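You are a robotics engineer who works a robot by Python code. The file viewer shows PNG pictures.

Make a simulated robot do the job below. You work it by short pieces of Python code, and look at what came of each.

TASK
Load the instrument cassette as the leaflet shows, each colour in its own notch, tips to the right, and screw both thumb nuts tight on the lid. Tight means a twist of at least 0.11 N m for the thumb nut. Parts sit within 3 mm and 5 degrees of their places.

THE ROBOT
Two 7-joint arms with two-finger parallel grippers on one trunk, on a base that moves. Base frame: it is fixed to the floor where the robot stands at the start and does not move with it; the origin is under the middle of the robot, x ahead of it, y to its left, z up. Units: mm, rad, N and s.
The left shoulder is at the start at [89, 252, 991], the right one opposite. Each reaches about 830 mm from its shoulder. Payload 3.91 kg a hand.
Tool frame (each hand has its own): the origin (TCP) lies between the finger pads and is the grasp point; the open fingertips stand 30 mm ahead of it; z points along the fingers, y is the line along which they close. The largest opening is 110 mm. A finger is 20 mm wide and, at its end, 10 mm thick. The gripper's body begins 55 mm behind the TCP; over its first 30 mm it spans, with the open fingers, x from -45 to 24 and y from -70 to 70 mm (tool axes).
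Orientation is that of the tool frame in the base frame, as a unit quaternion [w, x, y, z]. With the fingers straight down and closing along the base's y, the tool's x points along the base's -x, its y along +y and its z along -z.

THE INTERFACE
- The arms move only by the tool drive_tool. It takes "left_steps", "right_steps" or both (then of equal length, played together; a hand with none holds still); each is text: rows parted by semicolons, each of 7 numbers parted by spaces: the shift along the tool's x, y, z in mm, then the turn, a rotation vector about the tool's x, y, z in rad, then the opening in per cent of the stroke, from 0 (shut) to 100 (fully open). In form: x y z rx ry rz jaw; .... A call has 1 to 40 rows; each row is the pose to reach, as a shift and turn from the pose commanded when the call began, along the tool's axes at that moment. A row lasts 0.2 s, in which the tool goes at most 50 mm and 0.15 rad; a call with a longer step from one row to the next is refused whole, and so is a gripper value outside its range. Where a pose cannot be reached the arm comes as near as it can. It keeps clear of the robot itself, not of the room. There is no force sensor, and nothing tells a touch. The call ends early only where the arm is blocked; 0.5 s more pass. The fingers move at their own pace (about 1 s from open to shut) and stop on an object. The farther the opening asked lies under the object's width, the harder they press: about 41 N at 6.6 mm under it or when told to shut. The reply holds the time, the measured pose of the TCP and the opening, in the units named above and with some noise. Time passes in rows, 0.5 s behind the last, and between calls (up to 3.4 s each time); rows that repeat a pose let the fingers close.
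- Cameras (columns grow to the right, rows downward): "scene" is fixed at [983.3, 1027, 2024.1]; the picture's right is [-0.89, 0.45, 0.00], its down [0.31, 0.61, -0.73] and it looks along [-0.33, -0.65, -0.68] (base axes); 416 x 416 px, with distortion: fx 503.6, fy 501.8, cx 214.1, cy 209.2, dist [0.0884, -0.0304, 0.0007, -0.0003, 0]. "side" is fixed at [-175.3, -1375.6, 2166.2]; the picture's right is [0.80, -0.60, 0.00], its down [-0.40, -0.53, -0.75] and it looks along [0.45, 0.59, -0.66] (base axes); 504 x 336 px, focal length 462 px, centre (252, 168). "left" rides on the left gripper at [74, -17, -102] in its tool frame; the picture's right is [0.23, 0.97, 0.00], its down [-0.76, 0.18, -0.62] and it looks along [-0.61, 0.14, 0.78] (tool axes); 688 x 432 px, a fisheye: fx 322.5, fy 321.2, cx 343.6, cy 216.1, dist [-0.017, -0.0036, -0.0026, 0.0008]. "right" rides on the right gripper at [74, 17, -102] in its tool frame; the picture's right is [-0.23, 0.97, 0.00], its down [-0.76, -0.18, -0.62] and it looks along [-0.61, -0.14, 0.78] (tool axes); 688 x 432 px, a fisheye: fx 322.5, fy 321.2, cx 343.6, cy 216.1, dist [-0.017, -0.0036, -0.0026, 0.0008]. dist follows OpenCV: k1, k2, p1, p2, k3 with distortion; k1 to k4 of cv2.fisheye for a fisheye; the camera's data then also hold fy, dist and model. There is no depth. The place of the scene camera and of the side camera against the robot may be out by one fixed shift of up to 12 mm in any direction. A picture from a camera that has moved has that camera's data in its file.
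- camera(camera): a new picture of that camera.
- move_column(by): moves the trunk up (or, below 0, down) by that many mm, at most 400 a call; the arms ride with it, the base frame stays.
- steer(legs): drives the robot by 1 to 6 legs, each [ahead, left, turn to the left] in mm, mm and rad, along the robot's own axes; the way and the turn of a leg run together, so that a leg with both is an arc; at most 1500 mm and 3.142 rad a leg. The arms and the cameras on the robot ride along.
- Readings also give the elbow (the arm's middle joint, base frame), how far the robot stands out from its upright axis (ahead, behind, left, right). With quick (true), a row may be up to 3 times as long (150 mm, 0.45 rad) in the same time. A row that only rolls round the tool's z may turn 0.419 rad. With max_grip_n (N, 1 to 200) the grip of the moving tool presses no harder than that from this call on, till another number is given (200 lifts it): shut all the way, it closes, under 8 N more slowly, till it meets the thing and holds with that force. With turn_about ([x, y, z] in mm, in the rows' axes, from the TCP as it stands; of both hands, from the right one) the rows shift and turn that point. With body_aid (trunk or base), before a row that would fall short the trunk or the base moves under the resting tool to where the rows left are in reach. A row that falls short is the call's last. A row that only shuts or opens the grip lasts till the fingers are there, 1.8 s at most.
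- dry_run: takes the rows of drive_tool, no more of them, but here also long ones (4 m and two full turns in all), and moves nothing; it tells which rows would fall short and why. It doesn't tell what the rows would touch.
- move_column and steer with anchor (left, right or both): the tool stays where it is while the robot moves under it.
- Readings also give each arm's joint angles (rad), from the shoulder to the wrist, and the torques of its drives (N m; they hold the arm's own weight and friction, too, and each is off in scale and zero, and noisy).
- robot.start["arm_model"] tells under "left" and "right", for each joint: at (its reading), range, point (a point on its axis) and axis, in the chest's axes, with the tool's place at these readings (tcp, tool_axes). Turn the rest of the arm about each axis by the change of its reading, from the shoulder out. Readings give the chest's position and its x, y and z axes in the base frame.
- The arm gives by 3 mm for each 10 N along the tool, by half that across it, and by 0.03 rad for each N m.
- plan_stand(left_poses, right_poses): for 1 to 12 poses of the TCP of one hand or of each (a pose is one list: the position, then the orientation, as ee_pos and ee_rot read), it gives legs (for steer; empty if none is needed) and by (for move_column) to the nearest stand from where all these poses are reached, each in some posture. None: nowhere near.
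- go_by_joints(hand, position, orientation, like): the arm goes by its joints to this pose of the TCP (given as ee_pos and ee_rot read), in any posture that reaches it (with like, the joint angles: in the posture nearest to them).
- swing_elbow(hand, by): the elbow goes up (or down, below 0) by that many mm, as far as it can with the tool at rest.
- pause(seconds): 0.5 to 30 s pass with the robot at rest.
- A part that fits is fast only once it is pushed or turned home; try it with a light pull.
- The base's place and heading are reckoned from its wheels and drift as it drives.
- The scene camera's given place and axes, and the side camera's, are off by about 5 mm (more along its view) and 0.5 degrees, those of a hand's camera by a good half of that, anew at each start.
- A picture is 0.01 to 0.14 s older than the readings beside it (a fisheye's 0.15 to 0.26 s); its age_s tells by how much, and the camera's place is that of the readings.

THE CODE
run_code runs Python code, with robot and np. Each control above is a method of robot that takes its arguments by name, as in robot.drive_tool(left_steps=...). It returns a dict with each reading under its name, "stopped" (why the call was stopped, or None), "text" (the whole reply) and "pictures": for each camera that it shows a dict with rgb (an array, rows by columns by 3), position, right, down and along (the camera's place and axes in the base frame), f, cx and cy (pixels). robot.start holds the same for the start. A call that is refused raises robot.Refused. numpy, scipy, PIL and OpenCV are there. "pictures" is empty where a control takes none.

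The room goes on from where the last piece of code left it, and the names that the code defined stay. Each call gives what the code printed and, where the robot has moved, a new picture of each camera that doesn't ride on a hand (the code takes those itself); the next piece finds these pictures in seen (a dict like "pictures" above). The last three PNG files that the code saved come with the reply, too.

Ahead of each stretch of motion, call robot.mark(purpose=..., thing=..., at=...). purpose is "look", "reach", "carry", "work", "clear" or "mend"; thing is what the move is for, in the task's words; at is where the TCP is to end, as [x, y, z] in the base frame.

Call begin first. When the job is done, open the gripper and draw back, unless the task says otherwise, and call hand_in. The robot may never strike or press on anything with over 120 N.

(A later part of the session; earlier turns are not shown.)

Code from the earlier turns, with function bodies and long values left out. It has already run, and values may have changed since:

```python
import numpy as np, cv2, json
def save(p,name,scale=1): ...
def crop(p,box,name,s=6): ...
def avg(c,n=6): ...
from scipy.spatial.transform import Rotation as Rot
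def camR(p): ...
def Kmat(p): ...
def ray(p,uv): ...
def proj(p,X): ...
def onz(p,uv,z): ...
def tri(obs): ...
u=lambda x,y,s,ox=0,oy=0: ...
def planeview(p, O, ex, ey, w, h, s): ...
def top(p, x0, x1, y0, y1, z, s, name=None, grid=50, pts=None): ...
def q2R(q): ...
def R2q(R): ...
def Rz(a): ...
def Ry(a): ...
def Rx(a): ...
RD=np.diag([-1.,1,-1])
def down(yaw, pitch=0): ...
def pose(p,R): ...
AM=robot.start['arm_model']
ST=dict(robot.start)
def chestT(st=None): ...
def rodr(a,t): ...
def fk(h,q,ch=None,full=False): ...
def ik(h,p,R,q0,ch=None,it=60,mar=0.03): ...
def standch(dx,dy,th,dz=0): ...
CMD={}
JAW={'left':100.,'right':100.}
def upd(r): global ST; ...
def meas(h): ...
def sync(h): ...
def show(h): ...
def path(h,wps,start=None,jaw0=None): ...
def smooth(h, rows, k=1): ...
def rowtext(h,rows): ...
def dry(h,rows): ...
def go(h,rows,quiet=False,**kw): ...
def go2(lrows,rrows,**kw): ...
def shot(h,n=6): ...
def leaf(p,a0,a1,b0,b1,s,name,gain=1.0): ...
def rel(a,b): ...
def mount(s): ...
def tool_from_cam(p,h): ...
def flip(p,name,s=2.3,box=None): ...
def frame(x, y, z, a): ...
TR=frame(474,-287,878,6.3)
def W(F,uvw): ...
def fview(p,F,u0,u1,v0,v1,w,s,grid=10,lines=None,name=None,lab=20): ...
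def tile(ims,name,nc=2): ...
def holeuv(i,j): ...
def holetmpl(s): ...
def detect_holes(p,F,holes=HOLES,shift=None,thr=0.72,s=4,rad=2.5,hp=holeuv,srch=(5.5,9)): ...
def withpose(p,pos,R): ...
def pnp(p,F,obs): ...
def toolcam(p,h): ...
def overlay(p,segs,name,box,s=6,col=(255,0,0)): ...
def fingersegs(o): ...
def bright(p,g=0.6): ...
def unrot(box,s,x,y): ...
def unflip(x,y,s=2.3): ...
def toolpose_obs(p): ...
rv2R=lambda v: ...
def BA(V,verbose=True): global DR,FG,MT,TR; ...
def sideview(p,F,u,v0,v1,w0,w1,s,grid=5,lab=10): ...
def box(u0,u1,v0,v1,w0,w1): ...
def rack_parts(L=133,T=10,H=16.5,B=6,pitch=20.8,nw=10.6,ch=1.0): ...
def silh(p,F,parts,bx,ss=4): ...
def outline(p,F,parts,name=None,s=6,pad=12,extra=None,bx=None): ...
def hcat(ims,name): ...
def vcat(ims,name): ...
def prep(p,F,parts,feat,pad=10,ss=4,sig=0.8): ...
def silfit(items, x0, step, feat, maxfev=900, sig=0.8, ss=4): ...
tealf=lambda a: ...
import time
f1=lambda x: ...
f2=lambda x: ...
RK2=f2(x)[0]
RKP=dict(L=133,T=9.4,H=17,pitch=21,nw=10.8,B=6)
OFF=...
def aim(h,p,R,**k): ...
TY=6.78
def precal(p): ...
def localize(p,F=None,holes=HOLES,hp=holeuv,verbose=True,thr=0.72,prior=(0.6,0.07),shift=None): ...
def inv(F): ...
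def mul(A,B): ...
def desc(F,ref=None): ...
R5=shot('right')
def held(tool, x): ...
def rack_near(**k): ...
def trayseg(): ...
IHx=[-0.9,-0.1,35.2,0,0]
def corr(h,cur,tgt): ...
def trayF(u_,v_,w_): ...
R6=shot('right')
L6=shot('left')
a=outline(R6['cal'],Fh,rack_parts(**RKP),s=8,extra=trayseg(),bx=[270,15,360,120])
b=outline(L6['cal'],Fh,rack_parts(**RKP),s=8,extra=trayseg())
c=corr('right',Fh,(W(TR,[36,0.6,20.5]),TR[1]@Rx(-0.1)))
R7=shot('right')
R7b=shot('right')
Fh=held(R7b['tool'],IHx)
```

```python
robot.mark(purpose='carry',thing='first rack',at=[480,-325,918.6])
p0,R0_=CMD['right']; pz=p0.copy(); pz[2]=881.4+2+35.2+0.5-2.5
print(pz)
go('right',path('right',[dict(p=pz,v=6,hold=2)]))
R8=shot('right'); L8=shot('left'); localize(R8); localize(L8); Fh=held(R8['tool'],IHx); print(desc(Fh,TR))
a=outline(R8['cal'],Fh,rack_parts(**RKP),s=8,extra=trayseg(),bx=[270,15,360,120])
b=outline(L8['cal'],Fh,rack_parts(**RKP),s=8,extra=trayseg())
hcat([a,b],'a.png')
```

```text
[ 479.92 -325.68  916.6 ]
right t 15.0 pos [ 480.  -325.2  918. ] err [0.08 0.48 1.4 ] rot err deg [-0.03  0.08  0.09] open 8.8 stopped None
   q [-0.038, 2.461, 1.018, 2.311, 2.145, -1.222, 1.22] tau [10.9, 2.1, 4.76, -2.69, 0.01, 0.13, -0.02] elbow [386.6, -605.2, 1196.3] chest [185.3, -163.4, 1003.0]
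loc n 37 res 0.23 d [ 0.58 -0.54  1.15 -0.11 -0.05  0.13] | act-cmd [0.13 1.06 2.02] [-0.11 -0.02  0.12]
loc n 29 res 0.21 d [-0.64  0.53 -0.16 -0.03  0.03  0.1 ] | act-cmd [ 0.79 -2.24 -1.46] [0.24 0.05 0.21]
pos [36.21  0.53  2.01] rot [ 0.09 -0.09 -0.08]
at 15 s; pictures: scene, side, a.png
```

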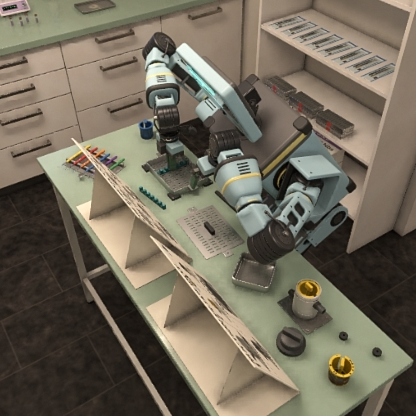

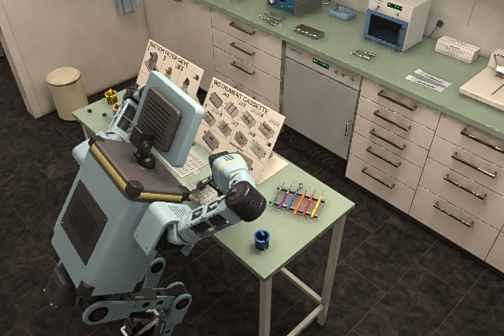

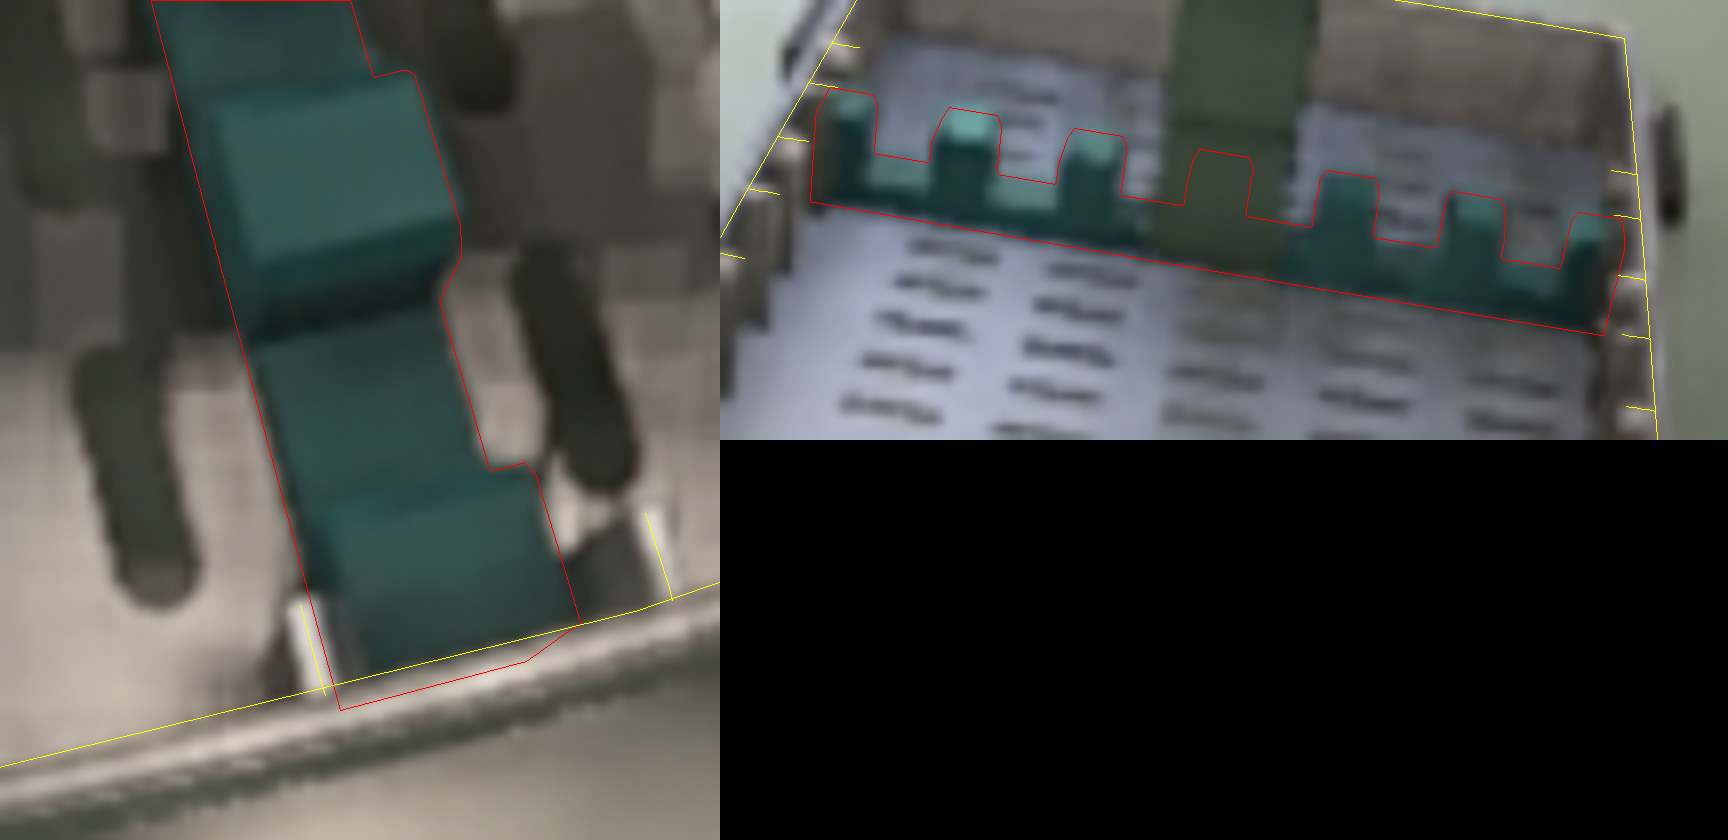

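```python
OFF['right']=(np.array([0.2,0.8,-0.6]),np.radians([0.1,0.1,0.1]))
p0,R0_=CMD['right']
g=np.array([602.4,-207.1,915.5]); Rg=down(106.3)
rel_rows=path('right',[dict(jaw=26,n=1),dict(p=p0+[0,0,24],v=24)])
st=(rel_rows[-1][0],rel_rows[-1][1])
a_=aim('right',g+[-4,-1,30],Rg); 
mid=path('right',[dict(p=p0+[4,4,52],R=down(14),n=1),dict(p=a_['p']+[-14,-12,20],R=down(99),n=11),dict(p=a_['p'],R=a_['R'],n=2),aim('right',g,Rg,v=12),dict(n=1),dict(jaw=0,n=1)],start=st,jaw0=26)
dry('right',rel_rows+mid)
robot.mark(purpose='clear',thing='first rack',at=[float(v) for v in st[0]])
go('right',rel_rows)
robot.mark(purpose='reach',thing='second rack',at=g.tolist())
go('right',mid)
R9=shot('right'); localize(R9); flip(R9,'a.png')
IH=mul(inv(R9['tool']),(RK2[0]*[1,1,0]+[0,0,881.2],RK2[1]@Rz(180))); print(IH)
```

```text
DRY right hand would fall short: row 9, 10, 11, 12, 13, 14, 15, 16, 17, 18, 19, 20, 21 (row 9: joint 2 at its end (1 is at the shoulder); short by 9.0 mm and 0.087 rad; another posture of the arm reaches the last pose; with body_aid the robot looks for a place from which the rows are in reach)
right t 16.1 pos [ 481.7 -324.4  938.9] err [ 1.78  1.28 -1.7 ] rot err deg [-0.03 -0.03  0.09] open 28.7 stopped None
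   q [-0.002, 2.456, 1.044, 2.278, 2.204, -1.271, 1.189] tau [12.13, 2.39, 5.59, -3.87, -0.07, 0.06, -0.06] elbow [379.9, -607.3, 1203.3] chest [185.5, -163.5, 1002.9]
right t 18.0 pos [ 536.4 -272.8  966.2] err [-65.8 -64.9  50.1] rot err deg [  0.56   0.03 -50.15] open 28.7 stopped None
   q [-0.496, 2.559, 1.59, 1.997, 2.018, -1.648, 0.463] tau [16.7, -0.05, 7.35, -2.86, 0.02, 0.04, -0.05] elbow [471.0, -573.6, 1120.3] chest [185.4, -163.4, 1002.2]
loc n 32 res 0.33 d [ 0.37 -0.73  1.2   0.1  -0.04  0.21] | act-cmd [-65.95 -64.5   51.33] [  0.68   0.1  -49.88]
(array([-90.04, -19.08,  87.  ]), array([[-0.77, -0.64, -0.01],
       [-0.64,  0.77,  0.  ],
       [ 0.01,  0.01, -1.  ]]))
at 18 s; pictures: scene, side, a.png
```

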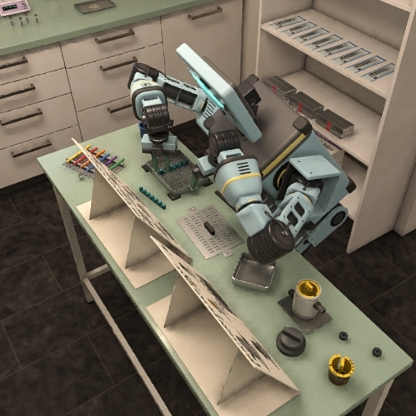

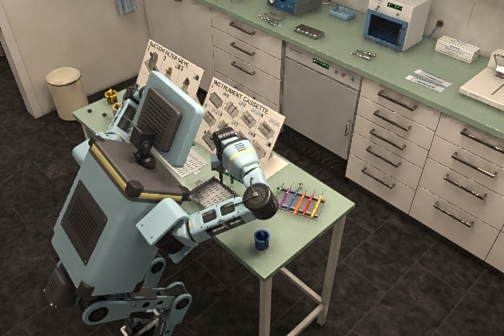

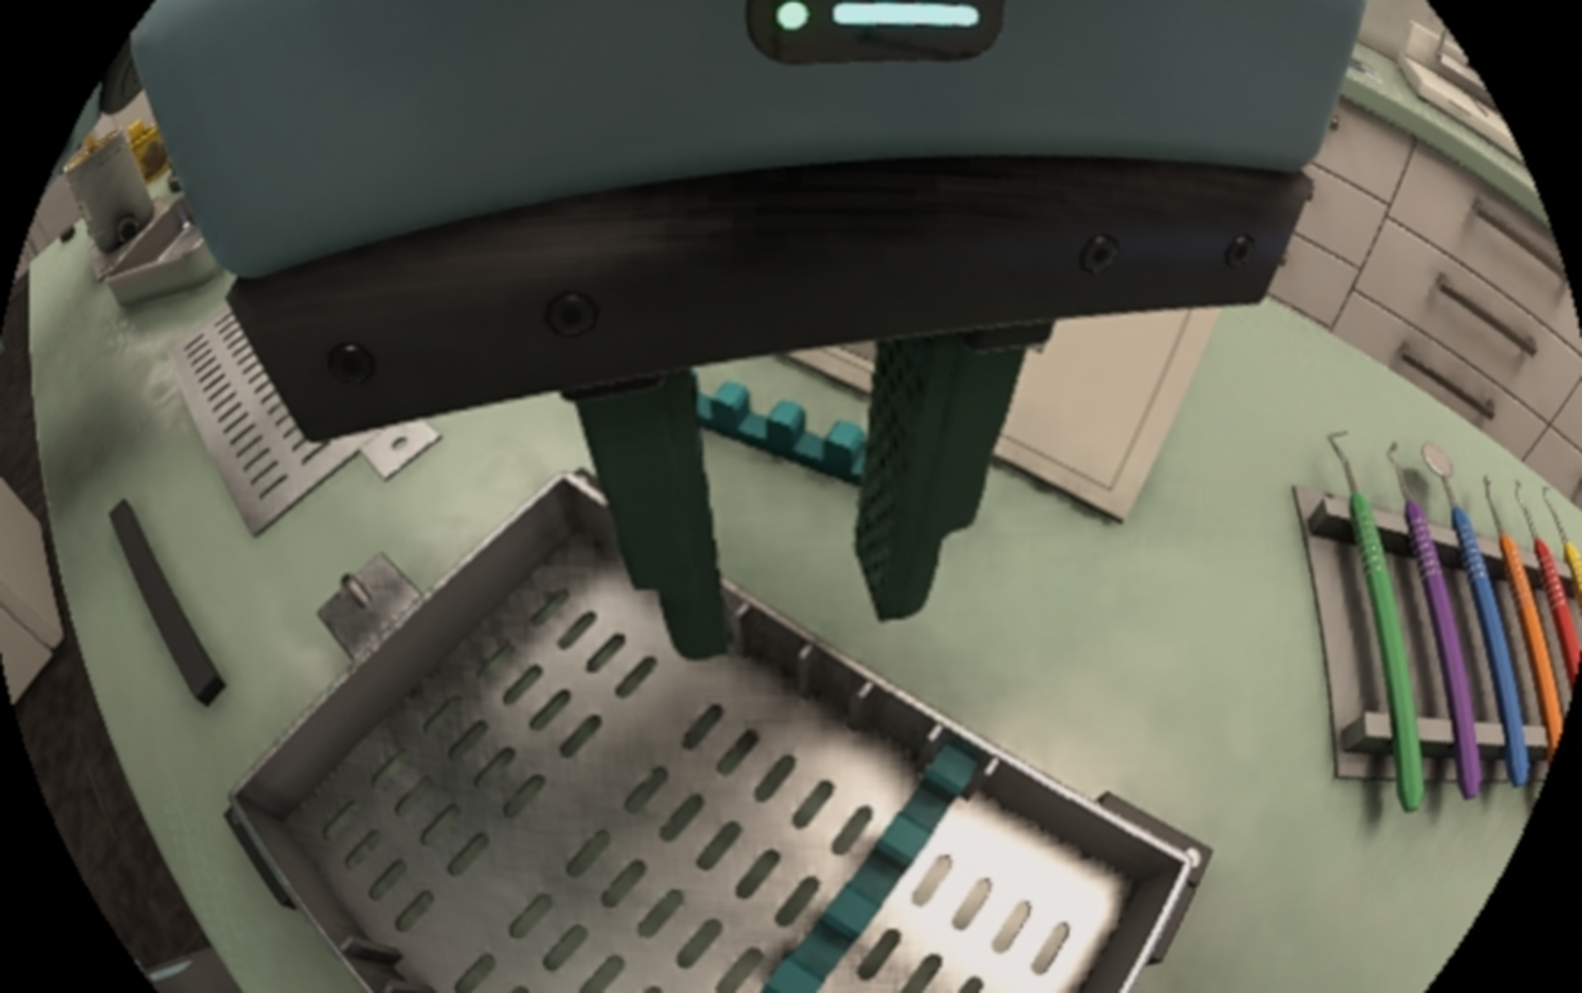

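```python
print(ST['text'][:300])
def allsol(h,p,R,ch=None,nphi=72):
    """analytic-ish sweep over elbow swivel, all branches; returns list of (phi,q,margin,elbow)"""
    rg=np.array(AM[h]['range']); out=[]; rng=np.random.default_rng(0)
    for i in range(nphi):
        q0=rg[:,0]+rng.random(7)*(rg[:,1]-rg[:,0]); q,e=ik(h,p,R,q0,ch,it=50,mar=0.0)
        if e<0.5: out.append((np.min(np.minimum(q-rg[:,0],rg[:,1]-q)),q))
    return out
def bestq(h,p,R,q0,ch=None,it=60):
    # maximise the joint margin along the null space
    rg=np.array(AM[h]['range']); q,e=ik(h,p,R,q0,ch,mar=0.0)
    mar=lambda q:np.min(np.minimum(q-rg[:,0],rg[:,1]-q))
    if e>0.5: return q,-1,None
    best=(mar(q),q); 
    for sg in(1,-1):
        qq=q.copy(); prev=None
        for i in range(it):
            pp,RR,pts,axs=fk(h,qq,ch,True); J=np.array([np.r_[np.cross(a,pp-x)/300,a] for a,x in zip(axs,pts)]).T
            n=np.linalg.svd(J)[2][-1]; n=n*(sg*np.sign(n[2]) if prev is None else np.sign(n@prev)); prev=n
            q2,e=ik(h,p,R,qq+0.06*n,ch,mar=0.0)
            if e>0.5 or mar(q2)<0.003 and i>3: break
            qq=q2
            if mar(qq)>best[0]: best=(mar(qq),qq)
    return best[1],best[0],fk(h,best[1],ch,True)[2][3]
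qA=np.array(ST['right_joint angles']); qB=qA.copy(); qB[0]+=np.pi; qB[1]=np.pi-qB[1]; qB[2]-=np.pi; print(qB,fk('right',qB)[0],fk('right',qA)[0])
for nm,p,y in[('green',[680,-415,925],28),('yellow',[758,-562,925],28),('n1',W(TR,[-10,-52,40]),-83.2),('n6',W(TR,[-10,53,40]),-83.2),('n6h',W(TR,[-10,53,80]),-83.2)]:
    for lab,q0 in(('A',qA),('B',qB)):
        q0=q0.copy(); q0[6]=0.3 if y>0 else 2.6
        q,m,el=bestq('right',p,down(y),q0); print(nm,lab,q,round(m,2),el)
ql=np.array(ST['left_joint angles'])
for nm,p,y in[('rack2',[602,-207,915],-73.7),('slot',W(TR,[-36,0,37]),6.8),('bar',[385,-70,914],-82),('barslot',W(TR,[0,0,50]),6.8)]:
    q,m,el=bestq('left',p,down(y),ql); print(nm,q,round(m,2),el)
```

```text
time: 18.0
left_ee_pos: [450.8, -66.7, 1032.3]
left_ee_rot: [0.157, 0.665, 0.715, -0.146]
left_opening: 109.6
left_joint angles: [2.44, 0.724, -1.021, 2.241, -1.031, 1.55, -2.962]
left_joint torques: [13.52, 0.04, 6.59, -4.01, -0.06, -0.38, 0.04]
left_elbow: [455.0, 288.1, 1070.8]
right_ee_pos: [536
[ 2.65  0.58 -1.55  2.    2.02 -1.65  0.46] [ 535.47 -271.95  965.14] [ 535.46 -271.89  965.25]
green A [-0.7   2.38  1.59  1.58  1.75 -1.75  0.36] 0.18 [ 458.39 -621.02 1053.77]
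green B [ 2.59  0.75 -1.76  1.58  1.85 -1.64  0.33] 0.36 [ 450.35 -619.05 1084.58]
yellow A [-0.71  2.39  1.55  1.02  1.64 -1.78 -0.2 ] 0.17 [ 461.5  -618.2  1050.17]
yellow B [ 2.6   0.72 -1.94  1.02  1.88 -1.64 -0.23] 0.36 [ 455.1  -613.06 1084.73]
n1 A [-0.01  2.57  1.15  2.42  2.23 -1.16  2.99] 0.0 [ 390.28 -572.61 1217.94]
n1 B [ 2.97  0.64 -1.85  2.39  2.17 -1.29  3.  ] -1 None
n6 A [-0.59  2.54  1.58  2.09  1.92 -1.6   2.95] 0.02 [ 477.74 -576.33 1091.09]
n6 B [ 2.82  0.57 -1.86  2.09  2.05 -1.39  2.86] 0.15 [ 450.62 -568.22 1154.3 ]
n6h A [-0.49  2.55  1.59  2.03  2.02 -1.64  2.92] 0.01 [ 468.41 -573.42 1117.33]
n6h B [ 2.81  0.58 -1.74  2.03  2.1  -1.51  2.85] 0.15 [ 448.57 -570.75 1155.  ]
rack2 [ 2.23  0.05 -1.26  1.49 -1.57  1.89 -2.99] 0.01 [ 533.78   78.43 1009.47]
slot [ 2.57 -0.02 -1.53  1.77 -1.21  1.53 -1.24] 0.38 [ 510.54   53.25 1109.41]
bar [ 2.46  0.48 -1.31  2.47 -1.13  1.61 -2.54] 0.04 [ 496.37  216.68 1077.71]
barslot [ 2.65 -0.12 -1.58  1.62 -1.13  1.49 -1.3 ] 0.28 [ 494.57   19.19 1132.66]
at 18 s; pictures: none, as the robot has not moved
```

```python
def geom(h):
    q=np.array(AM[h]['at']); return fk(h,q,(np.zeros(3),np.eye(3)),True)
# fast swivel sweep: follow null space numerically but coarse
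def sweep(h,p,R,q0,ch=None,step=0.12,it=30,lo=None):
    rg=np.array(AM[h]['range']); old=AM[h]['range']; AM[h]['range']=(rg+[-2,2]).tolist(); AM[h]['range'][3]=[0.3,2.9]
    try:
        q,e=ik(h,p,R,q0,ch,mar=0.0); out=[]
        if e>0.5: return []
        out.append(q)
        for sg in(1,-1):
            qq=q.copy(); prev=None
            for i in range(it):
                pp,RR,pts,axs=fk(h,qq,ch,True); J=np.array([np.r_[np.cross(a,pp-x)/300,a] for a,x in zip(axs,pts)]).T
                n=np.linalg.svd(J)[2][-1]; n=n*(sg*np.sign(n[2]) if prev is None else np.sign(n@prev)); prev=n
                qq,e=ik(h,p,R,qq+step*n,ch,mar=0.0,it=3); out.append(qq)
    finally: AM[h]['range']=old
    return [(np.min(np.minimum(q-rg[:,0],rg[:,1]-q)),q) for q in out]
PS=[('green',[680,-415,925],28),('yellow',[758,-562,925],28),('yel_h',[750,-555,975],28),('n1',W(TR,[-10,-52,40]),-83.2),('n1h',W(TR,[-10,-52,80]),-83.2),('n6h',W(TR,[-10,53,80]),-83.2)]
t0=time.time()
for sd in[(113,-162,0),(113,-110,0),(113,-60,0),(90,-162,15),(80,-120,15),(60,-200,15),(113,-110,-12),(140,-60,-12),(60,-162,25)]:
    ch=standch(*sd); o=[]
    for lab,q0 in(('A',qA),('B',qB)):
        ms=[]
        for nm,p,y in PS:
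            q0=q0.copy(); q0[6]=0.3 if y>0 else 2.6
            sw=sweep('right',p,down(y),q0,ch,it=14); ms.append(round(max([m for m,_ in sw]+[-9]),2))
        o.append((lab,[float(m) for m in ms]))
    print(sd,o)
print(time.time()-t0)
```

```text
(113, -162, 0) [('A', [0.19, 0.18, 0.16, 0.0, 0.03, 0.02]), ('B', [0.35, 0.35, 0.27, -0.08, -0.05, 0.15])]
(113, -110, 0) [('A', [0.29, 0.21, 0.18, 0.01, 0.08, 0.18]), ('B', [0.35, 0.36, 0.27, -0.01, 0.01, 0.2])]
(113, -60, 0) [('A', [0.35, 0.2, 0.17, -0.02, 0.05, 0.32]), ('B', [0.33, 0.36, 0.27, -0.02, 0.05, 0.28])]
(90, -162, 15) [('A', [0.48, 0.45, 0.39, -0.07, 0.01, 0.21]), ('B', [0.27, 0.26, 0.15, -0.17, -0.17, 0.05])]
(80, -120, 15) [('A', [0.49, 0.45, 0.39, -0.09, -0.01, 0.3]), ('B', [0.25, 0.26, 0.15, -0.1, -0.1, 0.13])]
(60, -200, 15) [('A', [0.4, 0.39, 0.33, 0.05, 0.08, 0.15]), ('B', [0.3, 0.3, 0.2, -0.15, -0.13, 0.07])]
(113, -110, -12) [('A', [-0.08, -9.0, -9.0, 0.03, 0.03, -0.11]), ('B', [0.39, -9.0, -9.0, 0.11, 0.12, 0.31])]
(140, -60, -12) [('A', [0.08, -0.19, -0.22, 0.06, 0.13, 0.06]), ('B', [0.38, 0.36, 0.28, 0.06, 0.13, 0.32])]
(60, -162, 25) [('A', [0.54, 0.49, 0.38, -0.12, -0.04, 0.26]), ('B', [0.17, 0.17, 0.05, -0.22, -0.22, 0.04])]
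5.84102988243103
at 18 s; pictures: none, as the robot has not moved
```

```python
CMD['right']=(R9['tool'][0]-[0,0,1.2],R9['tool'][1])
def probe(h,p,R):
    return robot.dry_run(**{h+'_steps':rowtext(h,[(np.array(p,float),R,JAW[h])])})['text']
t0=time.time()
for p,R in[([200,-416,1950],np.eye(3)),([100,-416,2050],np.eye(3)),([950,-416,1300],Ry(90)),([900,-416,1500],Ry(70)),(W(TR,[-10,-52,40]),down(-83.2))]:
    print(p,probe('right',p,R))
print(time.time()-t0)
```

```text
[200, -416, 1950] right hand would fall short: row 1 (row 1: the arm would meet the robot's body; short by 935.0 mm and 2.793 rad; the last pose is in reach with the trunk moved by 200.0 mm; with body_aid the robot looks for a place from which the rows are in reach)
[100, -416, 2050] right hand would fall short: row 1 (row 1: the arm would meet the robot's body; short by 1063.0 mm and 2.827 rad; no clear posture reaches the last pose from here; with body_aid the robot looks for a place from which the rows are in reach)
[950, -416, 1300] right hand would fall short: row 1 (row 1: joint 2 at its end (1 is at the shoulder); short by 130.0 mm and 0.419 rad; another posture of the arm reaches the last pose; with body_aid the robot looks for a place from which the rows are in reach)
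[900, -416, 1500] right hand would fall short: row 1 (row 1: joint 2 at its end (1 is at the shoulder); short by 201.0 mm and 0.628 rad; the last pose is in reach with the trunk moved by 100.0 mm; with body_aid the robot looks for a place from which the rows are in reach)
[ 423.41 -284.96  921.41] every row is in reach
1.7061114311218262
at 18 s; pictures: scene, side
```

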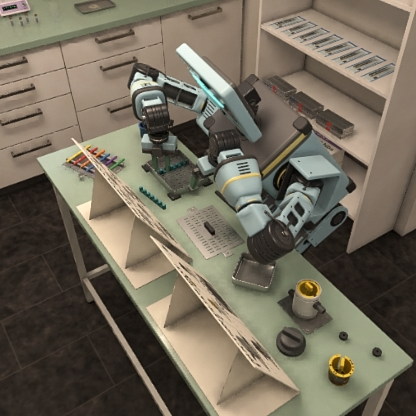

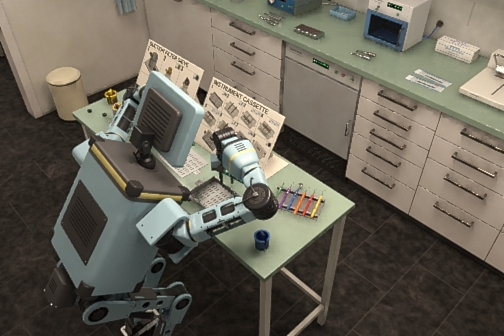

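```python
import re
def reach(p,R):
    t=probe('right',p,R)
    if 'every row' in t or 'another posture' in t: return 0
    m=re.search(r'trunk moved by (-?[\d.]+)',t)
    return float(m.group(1)) if m else None
res={}
for el in(30,60,90,120):
    d=np.array([np.cos(np.radians(el)),0,np.sin(np.radians(el))]); R=Ry(90-el); O=np.array([200,-416,991.])
    out=[]
    for L_ in range(820,1140,20):
        out.append((L_,reach(O+d*L_,R)))
        if out[-1][1] is None: break
    print(el,out)
```

```text
30 [(820, 0), (840, 50.0), (860, 100.0), (880, 150.0), (900, 150.0), (920, 150.0), (940, None)]
60 [(820, 0), (840, 100.0), (860, 150.0), (880, 150.0), (900, 200.0), (920, 200.0), (940, 250.0), (960, 200.0), (980, 250.0), (1000, 150.0), (1020, 150.0), (1040, None)]
90 [(820, 100.0), (840, 100.0), (860, 150.0), (880, 150.0), (900, 200.0), (920, 200.0), (940, 200.0), (960, 200.0), (980, 200.0), (1000, 250.0), (1020, 250.0), (1040, 250.0), (1060, 250.0), (1080, None)]
120 [(820, 100.0), (840, 150.0), (860, 150.0), (880, 200.0), (900, 200.0), (920, 200.0), (940, 250.0), (960, 250.0), (980, 250.0), (1000, 150.0), (1020, None)]
at 18 s; pictures: scene, side
```

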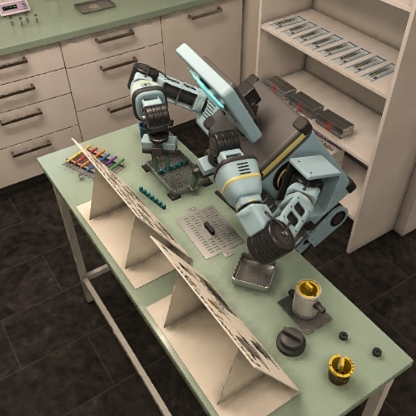

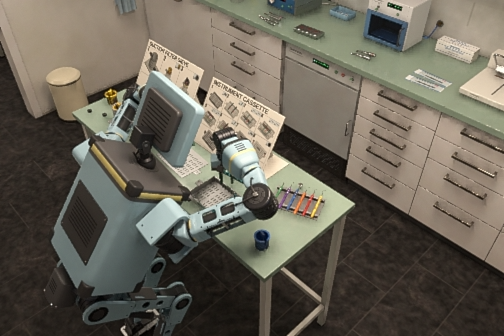

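```python
def standch2(dx,dy,th,dz,pitch):
    cp,cR=standch(dx,dy,th,dz); sh=cp+cR@np.array([20,0,0]); R=Rz(th)@Ry(pitch); return sh-R@np.array([20,0,0]),R
for sd in[(113,-162,0,120,36),(113,-162,0,250,36),(113,-162,0,120,20),(113,-162,0,250,0),(113,-130,0,180,36),(113,-130,0,180,10),(113,-162,0,-100,45)]:
    ch=standch2(*sd); o=[]
    for lab,q0 in(('A',qA),('B',qB)):
        ms=[]
        for nm,p,y in PS:
            q0=q0.copy(); q0[6]=0.3 if y>0 else 2.6
            sw=sweep('right',p,down(y),q0,ch,it=22); b=max(sw,key=lambda a:a[0]) if sw else (-9,None); ms.append(round(b[0],2))
            if nm=='n1': qn=b[1]
        o.append((lab,[float(m) for m in ms],qn))
    print(sd,o)
```

```text
(113, -162, 0, 120, 36) [('A', [0.23, 0.23, 0.25, -0.25, -0.15, 0.01], array([-0.15,  2.79,  0.84,  2.53,  1.79, -0.78,  3.26])), ('B', [0.56, 0.56, 0.47, -0.17, -0.12, 0.1], array([ 3.14,  0.21, -2.43,  2.53,  1.91, -0.57,  3.16]))]
(113, -162, 0, 250, 36) [('A', [0.16, 0.15, 0.22, -0.24, -0.24, 0.0], array([-1.4 ,  2.49,  1.49,  2.42,  1.06, -1.61,  3.23])), ('B', [0.74, 0.74, 0.67, 0.02, -0.07, 0.12], array([ 1.25,  0.59, -1.17,  2.42,  0.89, -1.96,  2.98]))]
(113, -162, 0, 120, 20) [('A', [0.19, 0.19, 0.22, -0.25, -0.14, 0.02], array([-0.4 ,  2.81,  0.82,  2.53,  1.81, -0.74,  3.24])), ('B', [0.62, 0.59, 0.52, -0.02, -0.01, 0.21], array([ 2.98,  0.05, -2.53,  2.53,  2.13, -0.38,  2.96]))]
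(113, -162, 0, 250, 0) [('A', [-0.08, -0.15, -0.04, -0.43, -0.4, -0.13], array([-1.58,  2.6 ,  1.05,  2.42,  1.15, -1.24,  3.41])), ('B', [0.74, 0.74, 0.68, 0.02, -0.07, 0.14], array([ 0.6 ,  0.58, -1.14,  2.42,  0.87, -1.98,  2.96]))]
(113, -130, 0, 180, 36) [('A', [0.27, 0.23, 0.28, -0.2, -0.23, 0.05], array([-1.33,  2.37,  1.69,  2.55,  1.29, -1.72,  3.2 ])), ('B', [0.66, 0.65, 0.57, -0.07, -0.17, 0.1], array([ 1.38,  0.65, -1.03,  2.55,  1.17, -2.06,  3.07]))]
(113, -130, 0, 180, 10) [('A', [0.12, 0.07, 0.15, -0.27, -0.25, 0.05], array([-1.4 ,  2.4 ,  1.31,  2.55,  1.35, -1.43,  3.28])), ('B', [0.67, 0.66, 0.59, -0.07, -0.11, 0.13], array([ 0.92,  0.65, -1.02,  2.55,  1.17, -2.06,  3.07]))]
(113, -162, 0, -100, 45) [('A', [0.11, 0.05, -0.03, 0.07, 0.07, -0.03], array([ 0.17,  2.5 ,  1.39,  2.24,  2.43, -1.47,  2.93])), ('B', [0.13, 0.13, 0.04, -0.09, -0.1, 0.1], array([ 3.04,  0.65, -1.45,  2.24,  2.33, -1.63,  3.1 ]))]
at 18 s; pictures: none, as the robot has not moved
```

```python
I3=(np.zeros(3),np.eye(3))
ZG={}
for h in('left','right'):
    p,R,pts,axs=fk(h,np.zeros(7),I3,True); print(h,p,np.round(R,2).tolist()); print(np.round(pts,1).tolist()); print(np.round(axs,2).tolist())
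    ZG[h]=(p,R,np.array(pts),np.array(axs))
```

```text
left [  20.02  252.05 -830.02] [[-1.0, 0.0, 0.0], [0.0, 1.0, 0.0], [-0.0, 0.0, -1.0]]
[[20.0, 182.0, 0.0], [20.0, 252.0, 0.0], [20.0, 252.0, -99.8], [50.0, 252.0, -332.8], [20.0, 252.0, -431.2], [20.0, 252.1, -640.0], [20.0, 252.1, -695.0]]
[[0.0, -1.0, 0.0], [1.0, 0.0, 0.0], [-0.0, -0.0, 1.0], [0.0, -1.0, -0.0], [-0.0, 0.0, 1.0], [0.0, -1.0, -0.0], [-0.0, -0.0, 1.0]]
right [  19.92 -251.92 -830.03] [[-1.0, 0.0, 0.0], [0.0, 1.0, -0.0], [-0.0, -0.0, -1.0]]
[[20.0, -182.0, 0.0], [20.0, -252.0, 0.0], [19.9, -252.0, -99.8], [50.0, -252.0, -332.8], [20.0, -252.0, -431.1], [19.9, -252.0, -640.0], [19.8, -252.0, -695.1]]
[[0.0, -1.0, 0.0], [-1.0, 0.0, 0.0], [-0.0, -0.0, -1.0], [-0.0, -1.0, 0.0], [-0.0, -0.0, -1.0], [-0.0, -1.0, 0.0], [0.0, -0.0, -1.0]]
at 18 s; pictures: none, as the robot has not moved
```

```python
PHI=np.linspace(-np.pi,np.pi,120,endpoint=False)
wrap=lambda a:(a+np.pi)%(2*np.pi)-np.pi
def aik(h,p,R,ch=None):
    """all solutions: array [branch(4),phi,7], elbows"""
    cp,cR=ch or chestT(); sg=1 if h=='left' else -1
    Sh=np.array([20,252.*sg,0]); pc=cR.T@(np.array(p,float)-cp); Rc=cR.T@R; w=pc-190*Rc[:,2]-Sh; d=np.linalg.norm(w)
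    E=np.array([30,0,-332.8]); F=np.array([-30,0,-307.2]); le=np.linalg.norm(E); lf=np.linalg.norm(F)
    c=(d*d-le*le-lf*lf)/(2*le*lf)
    if abs(c)>1: return None
    q4=np.arccos(c)+np.arctan2(30,332.8)+np.arctan2(30,307.2); R4=rodr(np.array([0,-1.,0]),q4); w0=E+R4@F
    R0_=Rot.align_vectors([w],[w0])[0]; Rs=(Rot.from_rotvec(np.outer(PHI,w/d))*R0_)
    e=Rs.as_euler('YXZ'); out=[]
    Rw=Rot.from_matrix(R4.T@np.transpose(Rs.as_matrix(),(0,2,1))@Rc@RD.T); f=Rw.as_euler('ZYZ')
    for b1 in(0,1):
        ee=e if b1==0 else np.c_[e[:,0]+np.pi,np.pi-e[:,1],e[:,2]+np.pi]
        for b2 in(0,1):
            ff=f if b2==0 else np.c_[f[:,0]+np.pi,-f[:,1],f[:,2]+np.pi]
            q=np.c_[wrap(-ee[:,0]-0.9)+0.9,wrap(sg*ee[:,1]-1.1)+1.1,wrap(sg*ee[:,2]),np.full(len(PHI),q4),wrap(sg*ff[:,0]),-ff[:,1],wrap(sg*ff[:,2])]
            out.append(q)
    return np.array(out),cp+(Sh+Rs.apply(E))@cR.T
def margins(h,Q):
    rg=np.array(AM[h]['range']); return np.minimum(Q-rg[:,0],rg[:,1]-Q).min(-1)
def bestm(h,p,R,ch,br,s7=None):
    r=aik(h,p,R,ch)
    if r is None: return -1,None
    Q=r[0][br]; m=margins(h,Q)
    if s7: m=np.where(np.sign(Q[:,6])==s7,m,-1)
    return m.max(),Q[m.argmax()]
Q,El=aik('right',*meas('right')); dd=np.linalg.norm(Q-qA,axis=-1); print(np.unravel_index(dd.argmin(),dd.shape),Q.reshape(-1,7)[dd.argmin()],qA)
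Q,El=aik('left',*meas('left')); dd=np.linalg.norm(Q-ql,axis=-1); print(np.unravel_index(dd.argmin(),dd.shape),Q.reshape(-1,7)[dd.argmin()],ql)
```

```text
(np.int64(2), np.int64(22)) [-0.47  2.56  1.57  2.    2.03 -1.63  0.45] [-0.5   2.56  1.59  2.    2.02 -1.65  0.46]
(np.int64(1), np.int64(88)) [ 2.44  0.72 -1.02  2.24 -1.04  1.55 -2.96] [ 2.44  0.72 -1.02  2.24 -1.03  1.55 -2.96]
at 18 s; pictures: none, as the robot has not moved
```

```python
INS0={'green':[684,-418],'purple':[699,-448],'blue':[715,-478],'orange':[731,-508],'red':[746,-538],'yellow':[762,-567]}
ORDER=['blue','yellow','green','red','purple','orange']; NV={c:0.5+21*(i-2.5) for i,c in enumerate(ORDER)}
def evalstand(sd,lam=0,ug=-10,br=2,verbose=False,cols=ORDER):
    ch=standch(*sd); ms={}
    for c in cols:
        best=None
        for fl in(0,1):
            sh=(ug+10)*np.array([np.cos(.49),np.sin(.49)]); 
            Rp=down(28,lam)@Rz(180*fl); Rq=down(TY-90,lam)@Rz(180*fl)
            a=[bestm('right',[*(INS0[c]+sh),z],Rp,ch,br,-1 if fl else None)[0] for z in(925,960)]
            b=[bestm('right',W(TR,[ug,NV[c],w]),Rq,ch,br,None if fl else 1)[0] for w in(42,75)]
            m=min(a+b)
            if best is None or m>best[0]: best=(m,fl,np.round(a+b,2))
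        ms[c]=best
    if verbose: print(sd,lam,ug); [print('  ',c,ms[c]) for c in ms]
    return min(m[0] for m in ms.values())
t0=time.time(); evalstand((113,-162,0,0),verbose=True); print(time.time()-t0)
rng=np.random.default_rng(1); out=[]
for i in range(700):
    sd=(rng.uniform(20,170),rng.uniform(-260,0),rng.uniform(-10,30),0); lam=rng.choice([0,0,10,15]); ug=rng.choice([-15,-5])
    out.append((evalstand(sd,lam,ug,cols=['blue','yellow','orange']),np.round(sd),lam,ug))
for lam in(0,10,15):
    for o in sorted([o for o in out if o[2]==lam],key=lambda o:-o[0])[:6]: print(o)
```

```text
(113, -162, 0, 0) 0 -10
   blue (np.float64(-0.0017187119826678199), 0, array([ 0.22,  0.19, -0.  ,  0.03]))
   yellow (np.float64(0.011180998086677718), 0, array([0.17, 0.14, 0.01, 0.04]))
   green (np.float64(0.06655817346229487), 1, array([0.19, 0.17, 0.07, 0.07]))
   red (np.float64(0.03326116999559403), 0, array([0.21, 0.17, 0.03, 0.05]))
   purple (np.float64(0.03755040208726612), 1, array([0.12, 0.1 , 0.04, 0.04]))
   orange (np.float64(0.019140512453754255), 0, array([0.22, 0.19, 0.03, 0.02]))
0.09520578384399414
(np.float64(0.09706439461839933), array([  51., -168.,   12.,    0.]), np.int64(0), np.int64(-15))
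(np.float64(0.08964950263951454), array([  53., -175.,   12.,    0.]), np.int64(0), np.int64(-15))
(np.float64(0.08007188353780403), array([  25., -211.,   17.,    0.]), np.int64(0), np.int64(-5))
(np.float64(0.056804466794806), array([  28., -237.,   23.,    0.]), np.int64(0), np.int64(-5))
(np.float64(0.05532866290869087), array([  37., -192.,   11.,    0.]), np.int64(0), np.int64(-15))
(np.float64(0.05117575412657693), array([  82., -125.,    5.,    0.]), np.int64(0), np.int64(-15))
(np.float64(0.12035710101720642), array([  33., -140.,   12.,    0.]), np.int64(10), np.int64(-5))
(np.float64(0.1157069079390669), array([  26., -127.,   13.,    0.]), np.int64(10), np.int64(-5))
(np.float64(0.07250167245141093), array([  43., -145.,    7.,    0.]), np.int64(10), np.int64(-5))
(np.float64(0.06718265381983457), array([  41., -115.,   13.,    0.]), np.int64(10), np.int64(-15))
(np.float64(0.06491846800655754), array([  32., -140.,   16.,    0.]), np.int64(10), np.int64(-5))
(np.float64(0.053912189780784825), array([  46., -179.,   18.,    0.]), np.int64(10), np.int64(-5))
(np.float64(0.07094767131090851), array([  26., -147.,   16.,    0.]), np.int64(15), np.int64(-15))
(np.float64(0.041166551462787915), array([  31., -171.,   16.,    0.]), np.int64(15), np.int64(-5))
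(np.float64(0.04088679161414399), array([ 86., -75.,   3.,   0.]), np.int64(15), np.int64(-15))
(np.float64(0.03663387280090635), array([121., -80.,  -3.,   0.]), np.int64(15), np.int64(-15))
(np.float64(0.032524471099522057), array([ 96., -17.,  -2.,   0.]), np.int64(15), np.int64(-15))
(np.float64(0.0292899826677111), array([  62., -117.,   12.,    0.]), np.int64(15), np.int64(-15))
at 18 s; pictures: none, as the robot has not moved
```

```python
def stand_from_sh(sx,sy,th): 
    o=Rz(th)@np.array([93.6-4,-250.8,0]); return (sx-o[0],sy-o[1],th,0)
for sx,sy,th in[(200,-415,0),(195,-400,10),(185,-400,12),(180,-410,15),(190,-390,15),(175,-430,18)]:
    sd=stand_from_sh(sx,sy,th); ch=standch(*sd); S_=ch[0]+ch[1]@[20,-252,0]
    print(np.round(sd),S_,'reach',round(np.linalg.norm(np.array([760,-566,1150])-S_)),'m',round(evalstand(sd,0,-12),3),
      'rack2 R',[round(bestm('right',p,down(y),ch,2)[0],2) for p,y in[([602,-207,915],106),([590,-215,960],100),(W(TR,[-36,0,37]),6.8),(W(TR,[-36,0,75]),6.8)]],
      'left',[round(bestm('left',p,down(y),ch,1)[0],2) for p,y in[([602,-207,915],-73.7),([385,-70,914],-82),(W(TR,[0,0,50]),6.8),(W(TR,[0,0,70]),-83),([497,15,915],-86),(W(TR,[-112,0,65]),0),(W(TR,[112,0,65]),0),([315,595,915],0)]])
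evalstand(stand_from_sh(185,-400,12),0,-12,verbose=True)
```

```text
[ 110. -164.    0.    0.] [ 204.04 -415.    991.28] reach 598 m -0.007 rack2 R [np.float64(-0.22), np.float64(-0.2), np.float64(-0.03), np.float64(-0.03)] left [np.float64(0.03), np.float64(0.03), np.float64(0.28), np.float64(0.21), np.float64(0.01), np.float64(0.39), np.float64(-0.09), np.float64(0.4)]
[  63. -169.   10.    0.] [ 198.97 -399.3   991.28] reach 606 m 0.084 rack2 R [np.float64(-0.01), np.float64(-0.0), np.float64(0.18), np.float64(0.17)] left [np.float64(0.15), np.float64(0.2), np.float64(0.08), np.float64(0.04), np.float64(0.21), np.float64(0.39), np.float64(-0.48), np.float64(0.41)]
[  45. -173.   12.    0.] [ 188.95 -399.16  991.28] reach 616 m 0.112 rack2 R [np.float64(0.01), np.float64(0.02), np.float64(0.22), np.float64(0.2)] left [np.float64(0.08), np.float64(0.12), np.float64(0.03), np.float64(0.02), np.float64(0.27), np.float64(0.38), -1, np.float64(0.42)]
[  29. -191.   15.    0.] [ 183.9  -408.96  991.28] reach 618 m 0.108 rack2 R [np.float64(0.03), np.float64(0.04), np.float64(0.23), np.float64(0.22)] left [np.float64(-0.03), np.float64(0.02), np.float64(-0.0), np.float64(-0.01), np.float64(0.36), np.float64(0.35), -1, np.float64(0.42)]
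[  39. -171.   15.    0.] [ 193.9  -388.96  991.28] reach 614 m 0.084 rack2 R [np.float64(0.09), np.float64(0.1), np.float64(0.26), np.float64(0.28)] left [np.float64(-0.07), np.float64(0.07), np.float64(-0.06), np.float64(-0.06), np.float64(0.32), np.float64(0.31), -1, np.float64(0.43)]
[  12. -219.   18.    0.] [ 178.84 -428.75  991.28] reach 618 m 0.068 rack2 R [np.float64(0.02), np.float64(0.03), np.float64(0.22), np.float64(0.2)] left [-1, np.float64(0.09), np.float64(-0.01), np.float64(-0.01), np.float64(0.42), np.float64(0.35), -1, np.float64(0.41)]
(np.float64(45.213722917156986), np.float64(-173.30946923323276), 12, 0) 0 -12
   blue (np.float64(0.11241342030253287), 0, array([0.36, 0.32, 0.11, 0.14]))
   yellow (np.float64(0.13319121509481757), 0, array([0.3 , 0.25, 0.13, 0.16]))
   green (np.float64(0.14860725824652743), 0, array([0.35, 0.32, 0.15, 0.17]))
   red (np.float64(0.15897366279899394), 0, array([0.34, 0.29, 0.16, 0.18]))
   purple (np.float64(0.17288758794470382), 0, array([0.36, 0.33, 0.17, 0.18]))
   orange (np.float64(0.18814915429347234), 0, array([0.36, 0.31, 0.19, 0.19]))
at 18 s; pictures: none, as the robot has not moved
```

```python
def ok(**kw):
    t=robot.dry_run(**{h+'_steps':rowtext(h,rows) for h,rows in kw.items()})['text']
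    if 'every row is in reach' not in t: raise RuntimeError(t)
_go=go; _go2=go2
def go(h,rows,**kw): ok(**{h:rows}); return _go(h,rows,**kw)
def go2(l,r,**kw):
    n=max(len(l),len(r)); l=l+[l[-1]]*(n-len(l)); r=r+[r[-1]]*(n-len(r)); ok(left=l,right=r); return _go2(l,r,**kw)
JAW['right']=26
OFF['left']=(np.array([1.0,-2.0,-1.5]),np.radians([0.1,0,0.1]))
g=np.array([602.4,-207.1,915.5]); Rg=down(-73.0)
lrows=path('left',[dict(n=1,jaw=90),aim('left',g+[-40,35,70],down(-77,5),jaw=35,n=6),aim('left',g+[-3,2,30],Rg,jaw=26,n=3),aim('left',g,Rg,v=12),dict(n=1)])
lrows=smooth('left',lrows[:-1])+lrows[-1:]
rrows=path('right',[dict(p=np.array([560,-370,995.]),R=down(42),n=3),dict(p=np.array([655,-500,1000.]),R=down(28),n=5)]); rrows=smooth('right',rrows)
n=len(lrows); ok(left=lrows,right=rrows+[rrows[-1]]*(n-len(rrows))); print('ok',n)
```

```text
ok 14
at 18 s; pictures: scene, side
```

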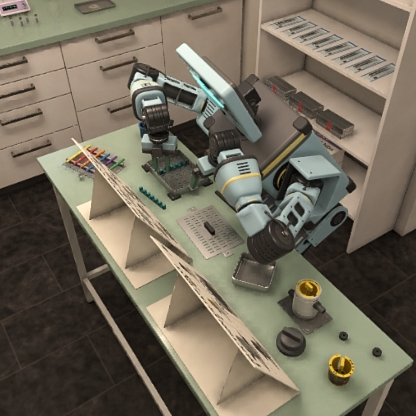

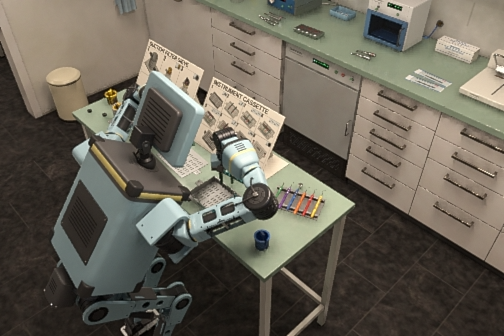

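```python
lrows=path('left',[dict(n=1,jaw=90),aim('left',g+[-40,35,70],down(-77,5),jaw=35,n=6),aim('left',g+[0,0,28],Rg,jaw=26,n=3)])
lrows=smooth('left',lrows); lrows+=[lrows[-1]]*2
robot.mark(purpose='reach',thing='second rack',at=g.tolist())
go2(lrows,rrows)
L10=shot('left'); R10=shot('right'); localize(L10); localize(R10)
flip(L10,'a.png'); flip(R10,'b.png')
RK2=(RK2[0]*[1,1,0]+[0.2,0.2,881.2],RK2[1])
outline(L10['cal'],RK2,rack_parts(**RKP),'c.png',s=5)
```

```text
left t 20.5 pos [ 603.1 -205.3  942.2] err [ 1.7 -0.2 -2.8] rot err deg [0.08 0.16 0.09] open 28.9 stopped None
   q [2.45, 0.084, -1.447, 1.456, -1.337, 1.737, -3.014] tau [19.17, 2.63, 7.95, -1.19, -0.04, -0.12, 0.07] elbow [523.6, 88.5, 1076.0] chest [185.1, -164.2, 1002.0]
right t 20.5 pos [ 651.8 -500.3 1000.9] err [-3.2 -0.3  0.9] rot err deg [-0.33 -0.08  0.02] open 28.7 stopped None
   q [-0.342, 2.241, 1.319, 1.557, 1.929, -1.799, 0.168] tau [16.2, 3.81, 7.39, -2.52, -0.09, 0.06, -0.13] elbow [399.3, -657.2, 1111.1] chest [185.1, -164.2, 1002.0]
loc n 30 res 0.18 d [-1.27  0.83  1.31  0.27  0.09  0.  ] | act-cmd [ 0.38 -0.24 -1.42] [0.29 0.26 0.02]
loc n 11 res 0.21 d [0.05 0.57 0.48 0.06 0.02 0.01] | act-cmd [-3.45  0.81  1.62] [-0.25 -0.02 -0.  ]
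at 21 s; pictures: scene, side, a.png, b.png, c.png
```

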